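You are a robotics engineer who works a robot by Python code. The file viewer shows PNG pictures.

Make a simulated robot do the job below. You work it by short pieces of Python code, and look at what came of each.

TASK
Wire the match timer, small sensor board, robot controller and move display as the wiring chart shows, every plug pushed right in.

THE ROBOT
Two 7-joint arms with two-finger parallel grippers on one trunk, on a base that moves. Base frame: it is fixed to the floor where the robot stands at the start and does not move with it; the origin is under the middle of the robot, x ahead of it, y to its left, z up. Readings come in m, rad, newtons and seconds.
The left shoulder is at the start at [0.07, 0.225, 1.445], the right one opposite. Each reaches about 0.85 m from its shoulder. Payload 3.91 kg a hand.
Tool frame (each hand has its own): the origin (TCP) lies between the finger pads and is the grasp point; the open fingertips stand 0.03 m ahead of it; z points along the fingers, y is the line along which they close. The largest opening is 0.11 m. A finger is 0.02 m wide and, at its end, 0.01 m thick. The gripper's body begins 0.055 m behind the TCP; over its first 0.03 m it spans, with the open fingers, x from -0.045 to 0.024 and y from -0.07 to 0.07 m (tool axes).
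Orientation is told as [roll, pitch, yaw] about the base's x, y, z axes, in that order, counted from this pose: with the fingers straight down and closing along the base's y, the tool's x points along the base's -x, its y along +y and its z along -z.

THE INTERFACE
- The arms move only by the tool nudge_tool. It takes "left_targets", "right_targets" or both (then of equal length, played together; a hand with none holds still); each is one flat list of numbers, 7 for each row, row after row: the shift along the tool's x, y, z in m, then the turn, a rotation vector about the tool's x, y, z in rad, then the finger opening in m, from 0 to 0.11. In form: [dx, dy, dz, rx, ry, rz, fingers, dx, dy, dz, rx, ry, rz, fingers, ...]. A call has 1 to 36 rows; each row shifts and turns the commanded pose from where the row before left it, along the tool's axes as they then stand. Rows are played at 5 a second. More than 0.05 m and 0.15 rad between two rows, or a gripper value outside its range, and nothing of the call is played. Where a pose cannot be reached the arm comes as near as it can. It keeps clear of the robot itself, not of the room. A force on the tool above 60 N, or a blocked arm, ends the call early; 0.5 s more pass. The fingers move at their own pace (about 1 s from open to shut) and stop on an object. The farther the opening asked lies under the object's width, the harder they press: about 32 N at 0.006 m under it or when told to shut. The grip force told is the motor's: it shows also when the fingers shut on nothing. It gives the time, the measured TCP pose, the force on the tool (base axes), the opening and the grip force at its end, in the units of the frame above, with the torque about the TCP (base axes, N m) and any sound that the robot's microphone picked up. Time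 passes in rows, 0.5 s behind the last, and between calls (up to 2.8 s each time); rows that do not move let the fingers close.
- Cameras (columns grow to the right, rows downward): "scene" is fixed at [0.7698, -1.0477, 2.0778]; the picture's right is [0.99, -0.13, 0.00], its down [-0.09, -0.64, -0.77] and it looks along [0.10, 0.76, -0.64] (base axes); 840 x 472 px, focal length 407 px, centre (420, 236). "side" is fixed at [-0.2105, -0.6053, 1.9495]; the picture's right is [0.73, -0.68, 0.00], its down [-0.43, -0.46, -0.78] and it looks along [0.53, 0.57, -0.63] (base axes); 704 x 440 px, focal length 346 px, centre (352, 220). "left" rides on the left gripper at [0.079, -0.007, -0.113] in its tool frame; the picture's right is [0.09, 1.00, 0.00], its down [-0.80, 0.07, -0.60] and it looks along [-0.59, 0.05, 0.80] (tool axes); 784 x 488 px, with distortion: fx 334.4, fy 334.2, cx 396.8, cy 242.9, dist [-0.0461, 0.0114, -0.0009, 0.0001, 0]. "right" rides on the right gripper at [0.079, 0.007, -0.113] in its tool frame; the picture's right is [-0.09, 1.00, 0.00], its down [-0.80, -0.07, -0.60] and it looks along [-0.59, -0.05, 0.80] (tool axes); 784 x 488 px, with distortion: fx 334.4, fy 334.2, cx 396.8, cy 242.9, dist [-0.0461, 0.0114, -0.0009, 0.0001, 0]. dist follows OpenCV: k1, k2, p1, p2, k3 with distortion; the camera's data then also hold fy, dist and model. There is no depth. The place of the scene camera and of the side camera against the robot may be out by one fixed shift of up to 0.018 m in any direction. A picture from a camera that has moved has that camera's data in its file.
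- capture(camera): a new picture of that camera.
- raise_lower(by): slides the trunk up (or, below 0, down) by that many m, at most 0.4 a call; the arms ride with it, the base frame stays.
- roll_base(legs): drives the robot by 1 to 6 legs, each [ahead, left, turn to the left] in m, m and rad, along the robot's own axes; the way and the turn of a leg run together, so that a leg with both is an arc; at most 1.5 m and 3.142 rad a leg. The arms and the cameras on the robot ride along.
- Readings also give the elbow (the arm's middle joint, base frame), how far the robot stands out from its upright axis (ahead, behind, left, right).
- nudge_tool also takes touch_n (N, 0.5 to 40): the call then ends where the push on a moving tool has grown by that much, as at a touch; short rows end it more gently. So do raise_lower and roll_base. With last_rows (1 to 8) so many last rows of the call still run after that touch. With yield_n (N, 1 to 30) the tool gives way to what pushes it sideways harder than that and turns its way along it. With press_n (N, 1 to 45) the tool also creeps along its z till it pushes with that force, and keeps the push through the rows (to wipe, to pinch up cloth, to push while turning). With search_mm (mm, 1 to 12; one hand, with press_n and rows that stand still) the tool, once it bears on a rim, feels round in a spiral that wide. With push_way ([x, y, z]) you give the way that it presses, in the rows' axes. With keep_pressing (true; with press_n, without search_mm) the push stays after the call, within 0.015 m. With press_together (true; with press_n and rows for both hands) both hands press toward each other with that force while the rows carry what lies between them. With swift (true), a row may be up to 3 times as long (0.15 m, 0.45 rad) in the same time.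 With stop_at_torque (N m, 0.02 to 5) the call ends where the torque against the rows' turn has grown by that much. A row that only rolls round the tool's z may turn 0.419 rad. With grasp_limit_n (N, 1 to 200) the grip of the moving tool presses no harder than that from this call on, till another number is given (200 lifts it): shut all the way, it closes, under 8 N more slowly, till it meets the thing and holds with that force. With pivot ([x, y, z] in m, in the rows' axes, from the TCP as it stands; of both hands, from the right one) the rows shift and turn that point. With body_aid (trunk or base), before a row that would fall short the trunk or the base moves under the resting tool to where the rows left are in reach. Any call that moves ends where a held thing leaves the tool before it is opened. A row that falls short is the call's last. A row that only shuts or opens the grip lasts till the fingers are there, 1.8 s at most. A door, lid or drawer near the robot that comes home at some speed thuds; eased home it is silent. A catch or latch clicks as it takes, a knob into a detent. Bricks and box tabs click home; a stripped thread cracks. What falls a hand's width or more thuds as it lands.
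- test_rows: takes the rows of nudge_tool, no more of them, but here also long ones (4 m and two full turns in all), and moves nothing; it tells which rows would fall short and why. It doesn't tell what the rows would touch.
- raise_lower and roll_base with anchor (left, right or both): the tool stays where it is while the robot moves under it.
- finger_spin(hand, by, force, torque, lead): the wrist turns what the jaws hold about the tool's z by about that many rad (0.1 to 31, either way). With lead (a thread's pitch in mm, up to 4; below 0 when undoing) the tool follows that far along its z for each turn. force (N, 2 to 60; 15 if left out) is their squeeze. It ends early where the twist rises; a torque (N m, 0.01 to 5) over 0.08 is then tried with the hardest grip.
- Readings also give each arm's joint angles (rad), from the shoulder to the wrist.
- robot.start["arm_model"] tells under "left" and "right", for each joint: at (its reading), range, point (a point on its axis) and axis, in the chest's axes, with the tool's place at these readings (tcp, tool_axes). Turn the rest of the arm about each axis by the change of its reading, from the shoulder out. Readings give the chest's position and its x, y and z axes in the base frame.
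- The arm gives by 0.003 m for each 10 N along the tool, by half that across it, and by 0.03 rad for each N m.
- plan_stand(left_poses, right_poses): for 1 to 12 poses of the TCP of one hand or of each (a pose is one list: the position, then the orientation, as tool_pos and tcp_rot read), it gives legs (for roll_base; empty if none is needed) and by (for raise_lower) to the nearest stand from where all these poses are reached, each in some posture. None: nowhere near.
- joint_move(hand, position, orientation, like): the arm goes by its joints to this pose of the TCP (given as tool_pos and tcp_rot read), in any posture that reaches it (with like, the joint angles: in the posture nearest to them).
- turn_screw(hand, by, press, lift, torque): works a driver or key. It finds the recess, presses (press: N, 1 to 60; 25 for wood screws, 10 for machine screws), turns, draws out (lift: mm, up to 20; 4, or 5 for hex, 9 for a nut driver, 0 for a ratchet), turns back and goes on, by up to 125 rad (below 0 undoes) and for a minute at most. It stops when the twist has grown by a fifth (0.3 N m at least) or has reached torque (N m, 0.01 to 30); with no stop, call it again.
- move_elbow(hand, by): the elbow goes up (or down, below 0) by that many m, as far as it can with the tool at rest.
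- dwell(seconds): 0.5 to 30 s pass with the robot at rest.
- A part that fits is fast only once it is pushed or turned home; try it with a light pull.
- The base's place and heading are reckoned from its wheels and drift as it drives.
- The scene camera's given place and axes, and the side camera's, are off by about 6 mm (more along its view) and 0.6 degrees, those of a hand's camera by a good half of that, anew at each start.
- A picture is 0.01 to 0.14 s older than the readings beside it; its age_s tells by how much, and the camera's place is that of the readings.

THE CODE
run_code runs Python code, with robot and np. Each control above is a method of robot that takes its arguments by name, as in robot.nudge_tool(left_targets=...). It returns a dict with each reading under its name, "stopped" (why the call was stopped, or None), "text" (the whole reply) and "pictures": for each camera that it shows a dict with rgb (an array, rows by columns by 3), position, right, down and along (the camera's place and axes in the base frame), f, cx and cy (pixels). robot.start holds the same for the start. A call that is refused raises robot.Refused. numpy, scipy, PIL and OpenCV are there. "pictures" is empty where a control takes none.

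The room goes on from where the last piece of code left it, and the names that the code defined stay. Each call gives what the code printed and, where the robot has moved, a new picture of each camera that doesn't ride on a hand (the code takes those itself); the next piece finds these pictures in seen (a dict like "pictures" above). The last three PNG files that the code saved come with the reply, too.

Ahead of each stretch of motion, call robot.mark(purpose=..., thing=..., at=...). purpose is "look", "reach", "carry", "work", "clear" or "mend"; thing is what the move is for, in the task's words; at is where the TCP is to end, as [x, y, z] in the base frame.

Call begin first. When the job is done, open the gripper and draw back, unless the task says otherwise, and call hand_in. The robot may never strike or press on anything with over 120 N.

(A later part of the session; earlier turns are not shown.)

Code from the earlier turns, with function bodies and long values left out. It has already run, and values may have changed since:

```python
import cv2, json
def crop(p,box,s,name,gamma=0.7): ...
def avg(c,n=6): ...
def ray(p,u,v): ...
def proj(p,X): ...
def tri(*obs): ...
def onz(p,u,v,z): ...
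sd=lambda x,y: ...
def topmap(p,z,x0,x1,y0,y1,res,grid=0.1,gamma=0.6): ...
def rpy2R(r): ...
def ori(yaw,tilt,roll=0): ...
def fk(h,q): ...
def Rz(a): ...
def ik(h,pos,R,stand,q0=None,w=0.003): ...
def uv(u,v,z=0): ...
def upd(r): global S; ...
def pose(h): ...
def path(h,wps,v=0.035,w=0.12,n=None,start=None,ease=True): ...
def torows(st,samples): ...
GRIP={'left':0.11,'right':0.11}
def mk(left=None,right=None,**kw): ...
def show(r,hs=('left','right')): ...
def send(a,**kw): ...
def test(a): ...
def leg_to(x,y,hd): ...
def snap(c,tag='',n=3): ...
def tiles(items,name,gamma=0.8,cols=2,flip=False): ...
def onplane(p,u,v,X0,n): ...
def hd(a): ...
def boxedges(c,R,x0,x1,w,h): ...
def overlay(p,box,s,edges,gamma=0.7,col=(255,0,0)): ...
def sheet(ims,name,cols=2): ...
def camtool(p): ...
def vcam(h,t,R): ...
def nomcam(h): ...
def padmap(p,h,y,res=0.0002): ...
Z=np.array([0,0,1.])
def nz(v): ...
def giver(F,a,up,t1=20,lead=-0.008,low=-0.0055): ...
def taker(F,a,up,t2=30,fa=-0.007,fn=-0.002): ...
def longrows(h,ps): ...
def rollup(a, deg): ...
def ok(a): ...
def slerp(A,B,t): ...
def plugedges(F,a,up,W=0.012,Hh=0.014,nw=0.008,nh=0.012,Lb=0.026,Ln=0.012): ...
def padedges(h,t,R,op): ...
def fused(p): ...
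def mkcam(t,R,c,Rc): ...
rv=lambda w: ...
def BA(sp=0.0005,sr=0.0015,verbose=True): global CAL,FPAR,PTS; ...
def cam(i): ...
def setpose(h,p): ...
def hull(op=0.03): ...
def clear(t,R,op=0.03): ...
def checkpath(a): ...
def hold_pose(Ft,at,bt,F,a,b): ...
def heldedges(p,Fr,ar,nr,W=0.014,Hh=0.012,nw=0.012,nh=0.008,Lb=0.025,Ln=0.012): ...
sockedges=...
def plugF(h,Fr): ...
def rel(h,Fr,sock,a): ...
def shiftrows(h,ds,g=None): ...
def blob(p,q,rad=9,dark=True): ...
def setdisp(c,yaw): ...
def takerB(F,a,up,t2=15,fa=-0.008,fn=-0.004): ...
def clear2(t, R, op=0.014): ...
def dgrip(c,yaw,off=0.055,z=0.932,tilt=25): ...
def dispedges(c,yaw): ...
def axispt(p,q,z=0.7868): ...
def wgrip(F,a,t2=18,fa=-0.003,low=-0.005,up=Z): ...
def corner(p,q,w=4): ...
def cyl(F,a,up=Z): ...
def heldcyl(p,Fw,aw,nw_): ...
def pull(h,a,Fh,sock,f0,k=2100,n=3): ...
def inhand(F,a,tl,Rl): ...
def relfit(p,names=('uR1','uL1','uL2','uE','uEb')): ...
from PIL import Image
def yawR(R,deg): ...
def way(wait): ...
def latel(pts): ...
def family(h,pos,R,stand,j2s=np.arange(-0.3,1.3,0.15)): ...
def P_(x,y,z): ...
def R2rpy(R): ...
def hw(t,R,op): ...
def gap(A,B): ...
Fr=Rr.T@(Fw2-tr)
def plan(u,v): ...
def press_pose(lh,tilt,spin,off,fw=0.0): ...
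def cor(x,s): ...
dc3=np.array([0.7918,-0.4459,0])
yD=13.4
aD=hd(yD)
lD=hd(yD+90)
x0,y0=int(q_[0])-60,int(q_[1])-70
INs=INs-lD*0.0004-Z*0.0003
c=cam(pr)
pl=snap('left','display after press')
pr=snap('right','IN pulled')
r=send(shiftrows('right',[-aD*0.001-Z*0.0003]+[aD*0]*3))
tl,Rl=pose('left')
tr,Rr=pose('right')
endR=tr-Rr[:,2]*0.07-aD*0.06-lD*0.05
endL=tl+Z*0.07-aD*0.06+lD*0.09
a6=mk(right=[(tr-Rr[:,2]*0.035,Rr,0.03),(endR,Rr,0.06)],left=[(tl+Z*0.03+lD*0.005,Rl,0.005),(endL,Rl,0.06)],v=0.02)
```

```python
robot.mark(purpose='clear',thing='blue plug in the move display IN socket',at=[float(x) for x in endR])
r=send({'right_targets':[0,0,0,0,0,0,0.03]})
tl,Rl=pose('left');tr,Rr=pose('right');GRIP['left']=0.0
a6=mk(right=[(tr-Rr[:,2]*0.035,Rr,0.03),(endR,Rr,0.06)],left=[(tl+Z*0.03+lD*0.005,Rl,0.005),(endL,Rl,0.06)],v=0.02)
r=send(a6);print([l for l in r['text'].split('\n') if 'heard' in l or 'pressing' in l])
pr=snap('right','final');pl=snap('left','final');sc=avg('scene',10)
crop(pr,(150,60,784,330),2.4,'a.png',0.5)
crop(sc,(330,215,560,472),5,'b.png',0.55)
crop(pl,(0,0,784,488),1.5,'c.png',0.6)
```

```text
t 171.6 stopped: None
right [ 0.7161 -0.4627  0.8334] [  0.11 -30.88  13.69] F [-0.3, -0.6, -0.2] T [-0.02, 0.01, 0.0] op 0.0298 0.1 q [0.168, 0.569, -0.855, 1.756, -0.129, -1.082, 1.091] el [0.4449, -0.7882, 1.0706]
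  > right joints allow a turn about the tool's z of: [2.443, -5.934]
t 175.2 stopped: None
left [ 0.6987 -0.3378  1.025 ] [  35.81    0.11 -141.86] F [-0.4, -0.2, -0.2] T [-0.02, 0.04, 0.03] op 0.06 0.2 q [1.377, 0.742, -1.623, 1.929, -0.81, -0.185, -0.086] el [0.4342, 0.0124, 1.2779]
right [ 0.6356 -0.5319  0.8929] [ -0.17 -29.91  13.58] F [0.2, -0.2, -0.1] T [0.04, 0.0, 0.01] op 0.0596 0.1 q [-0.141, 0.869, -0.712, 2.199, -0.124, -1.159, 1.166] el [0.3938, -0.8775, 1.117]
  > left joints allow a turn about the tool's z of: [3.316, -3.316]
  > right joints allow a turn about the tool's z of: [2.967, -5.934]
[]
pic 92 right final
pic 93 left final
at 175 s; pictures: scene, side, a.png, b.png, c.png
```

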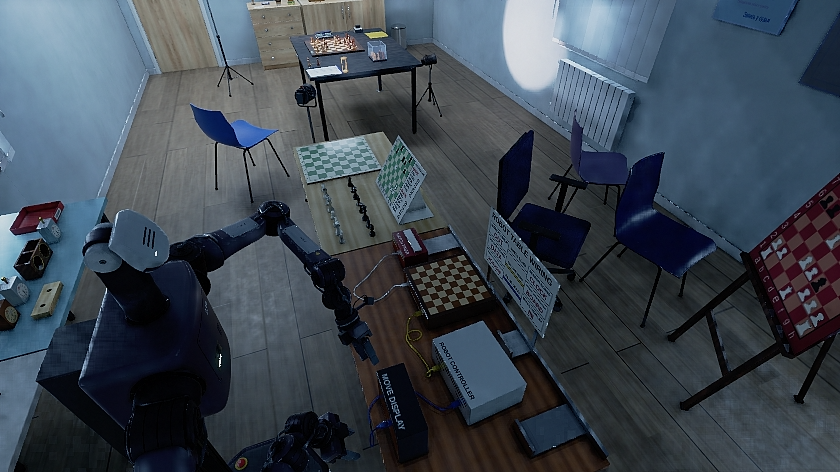

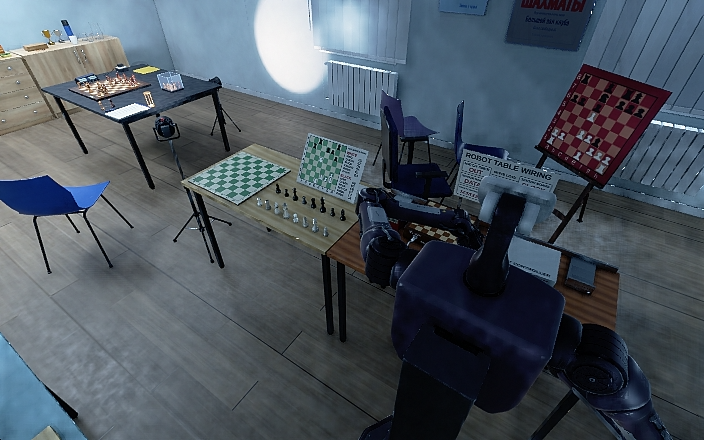

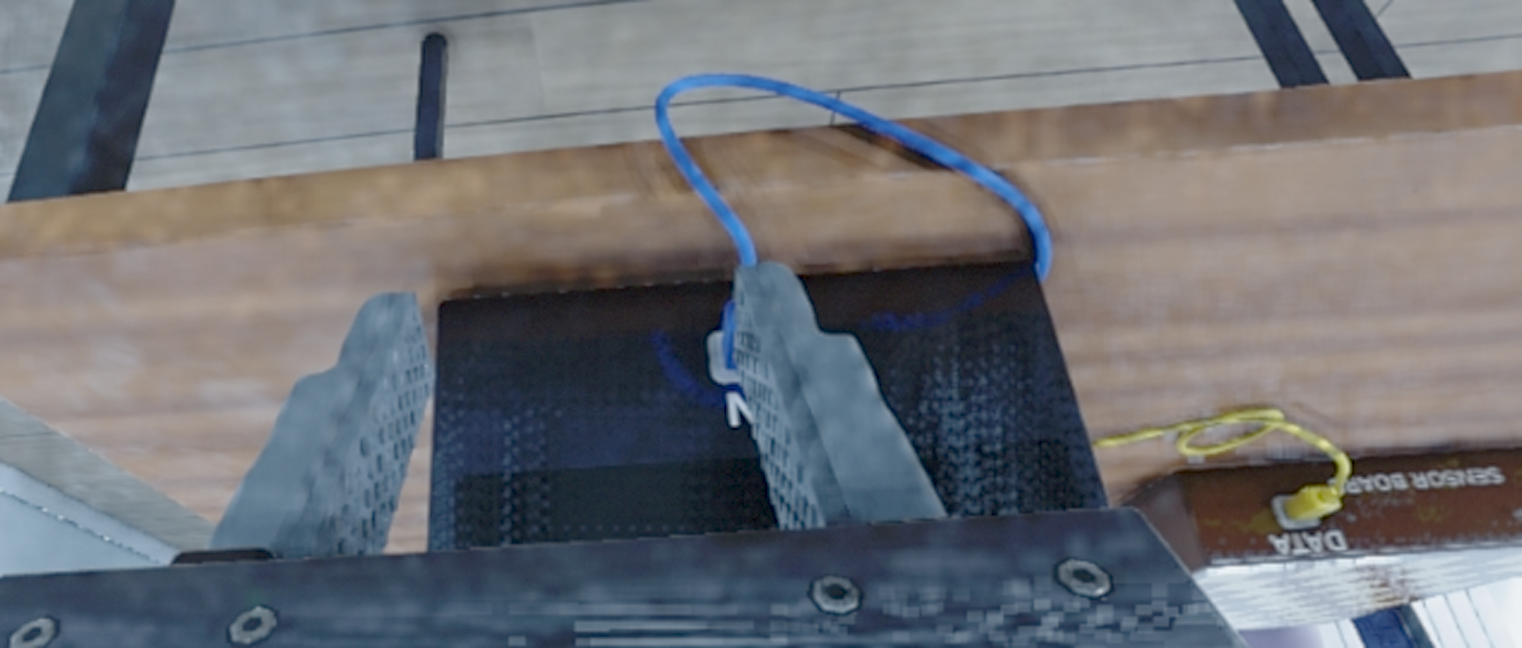

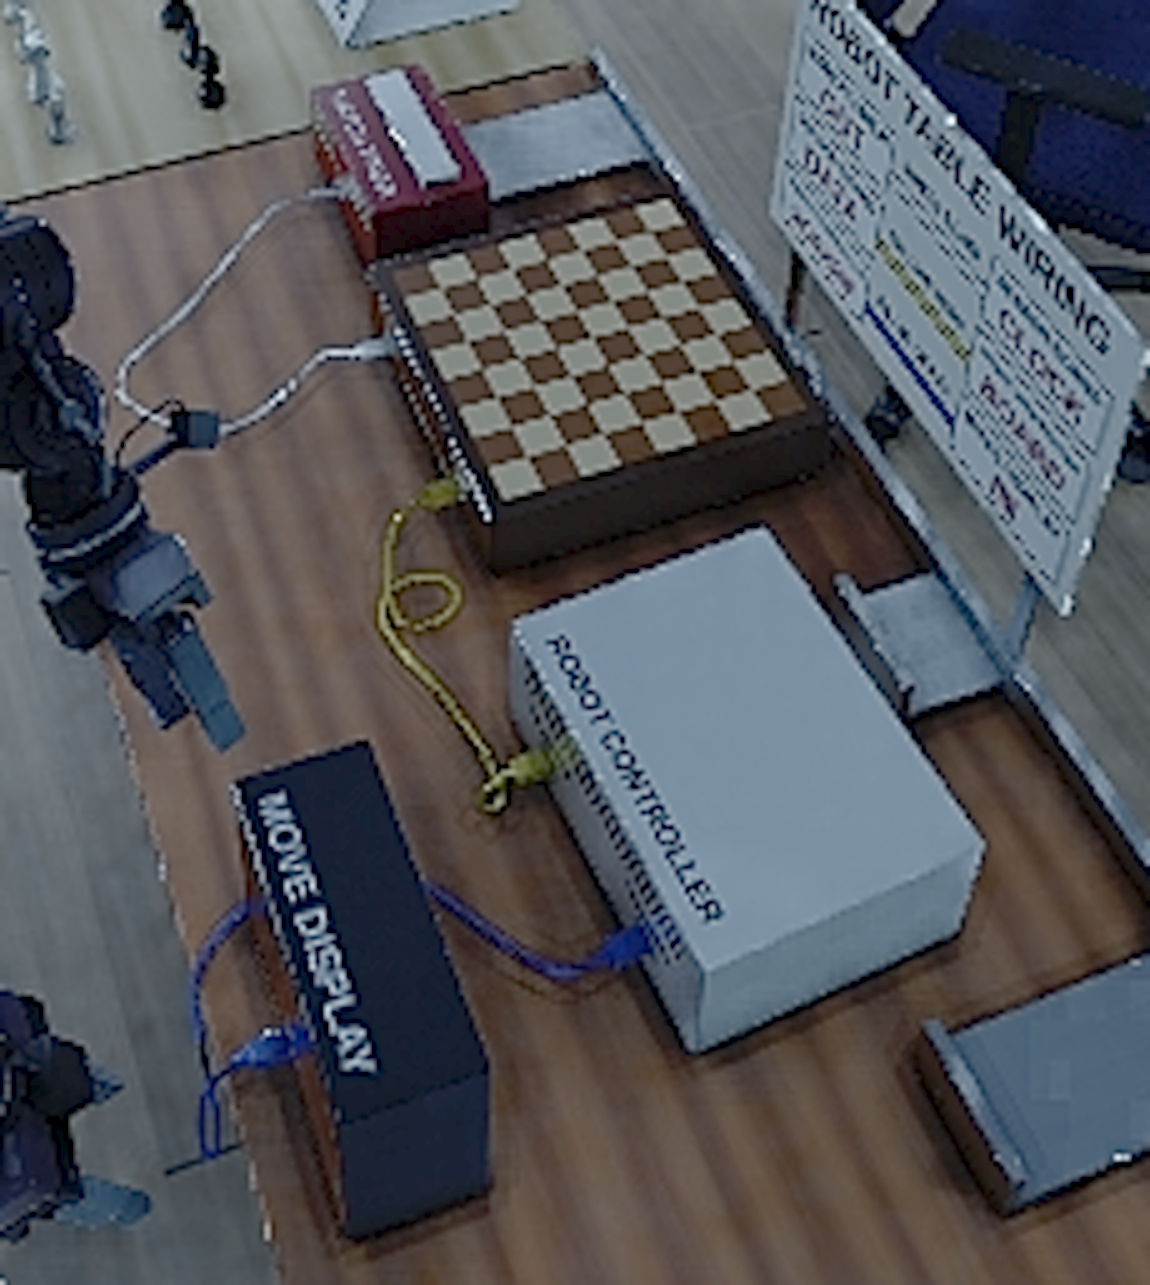

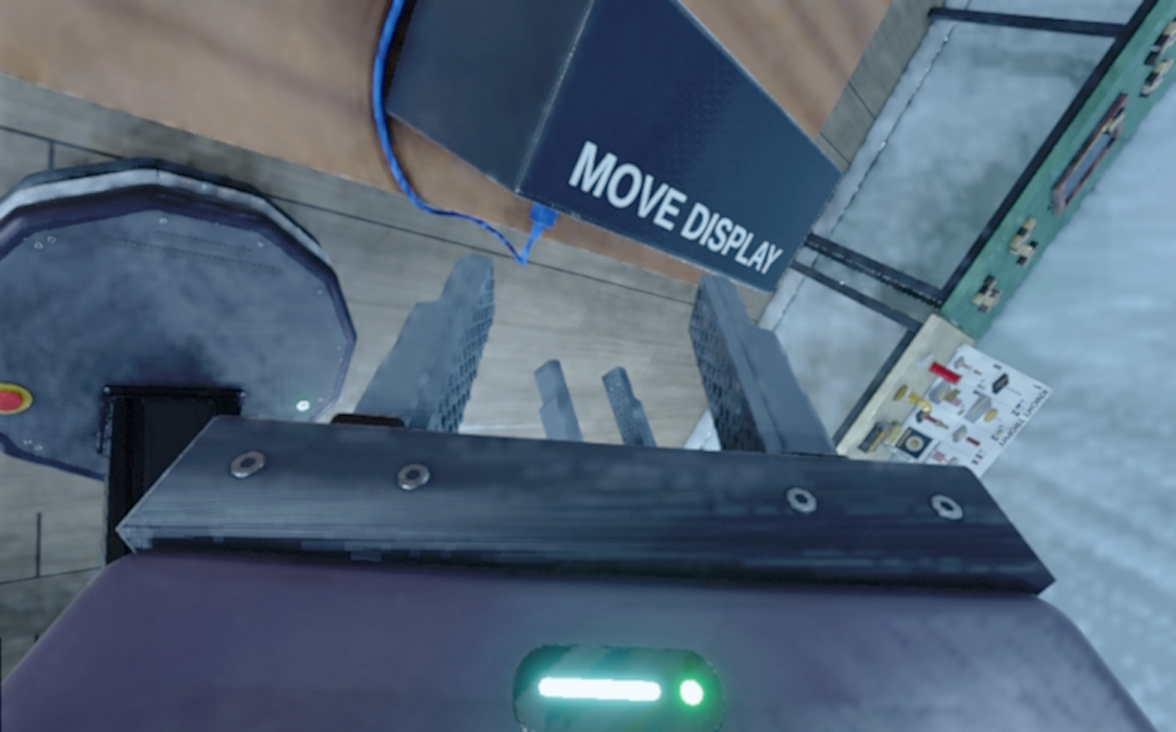

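```python
s0=robot.start['pictures']['scene']
box=(290,120,620,472)
def g_(im):
    a=cv2.resize(im[box[1]:box[3],box[0]:box[2]],None,fx=2.6,fy=2.6,interpolation=cv2.INTER_CUBIC);return (255*(a/255.)**0.6).astype(np.uint8)
A,B=g_(s0['rgb']),g_(sc['rgb'])
Image.fromarray(np.hstack([A,B])).save('a.png')
ga,gb=[cv2.cvtColor(x,cv2.COLOR_RGB2GRAY) for x in (A,B)]
Image.fromarray(np.dstack([ga,gb,gb])).resize((1200,1280)).save('b.png')
```

```text
at 175 s; pictures: a.png, b.png
```

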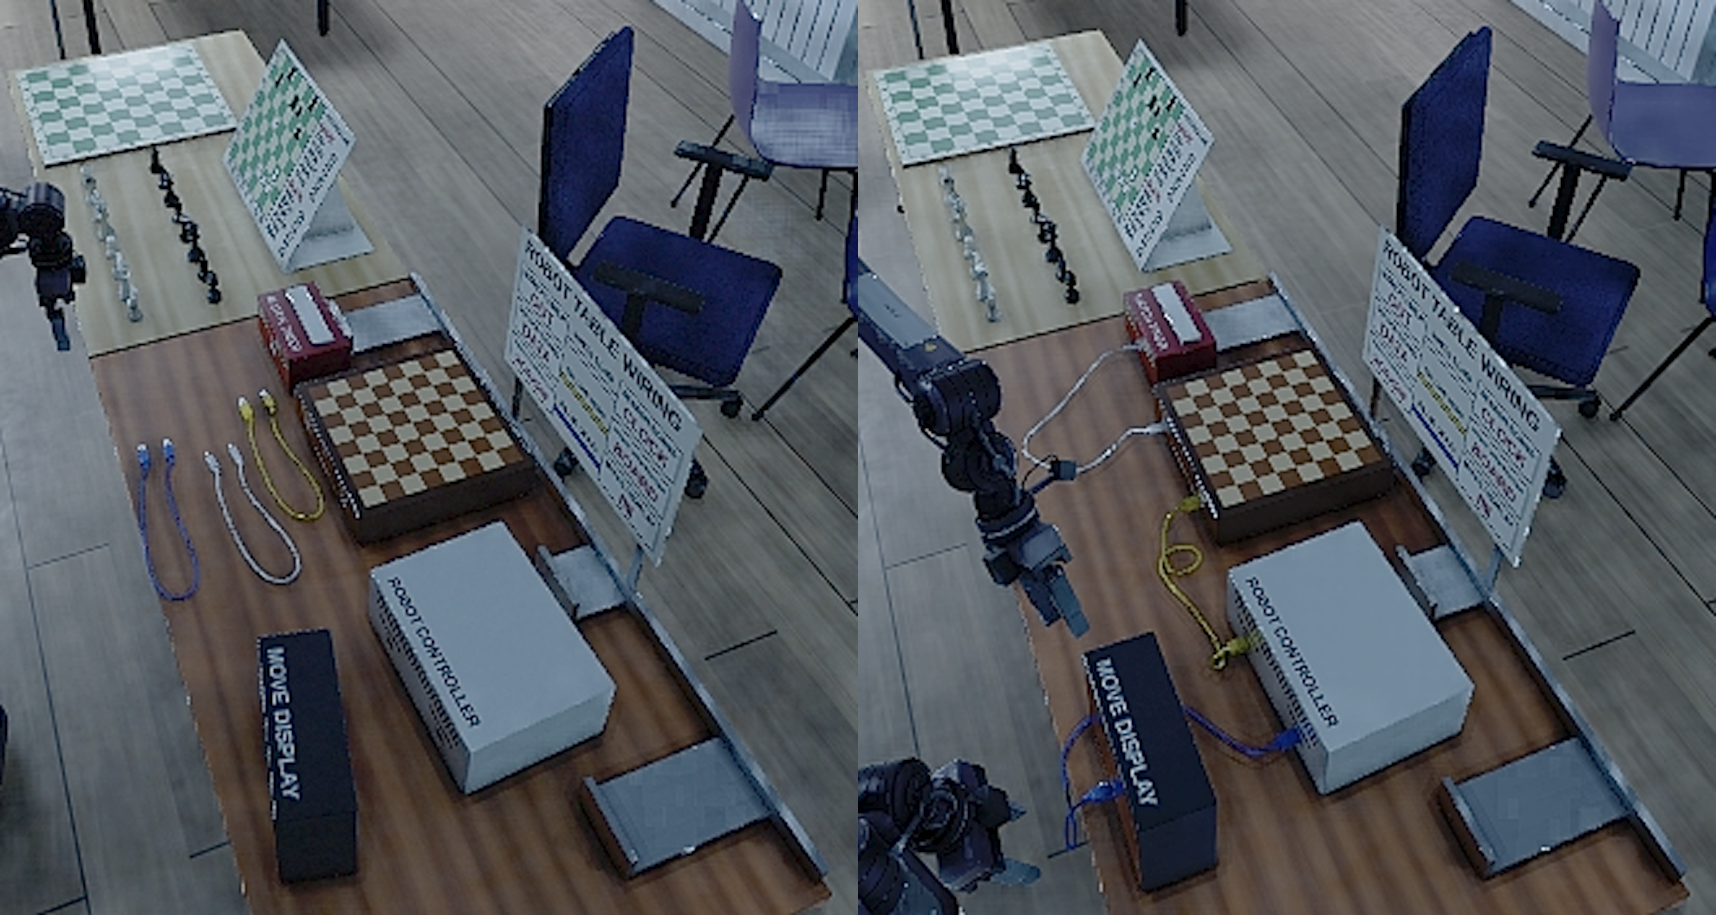

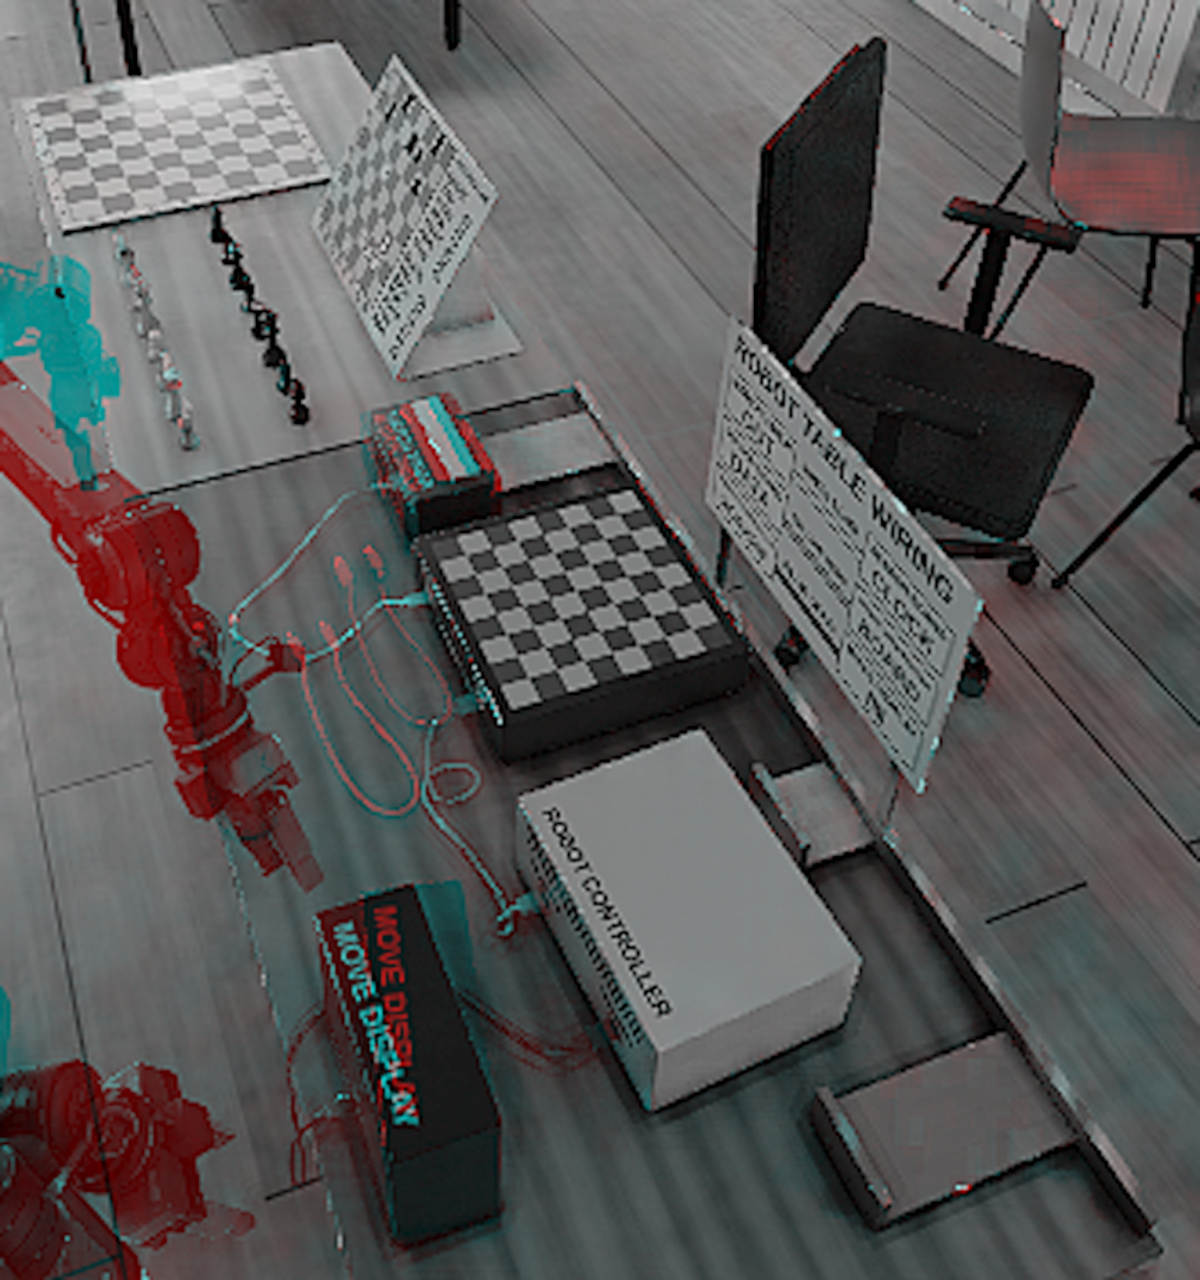

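Request:
hand_in()

```text
Handed in.
```

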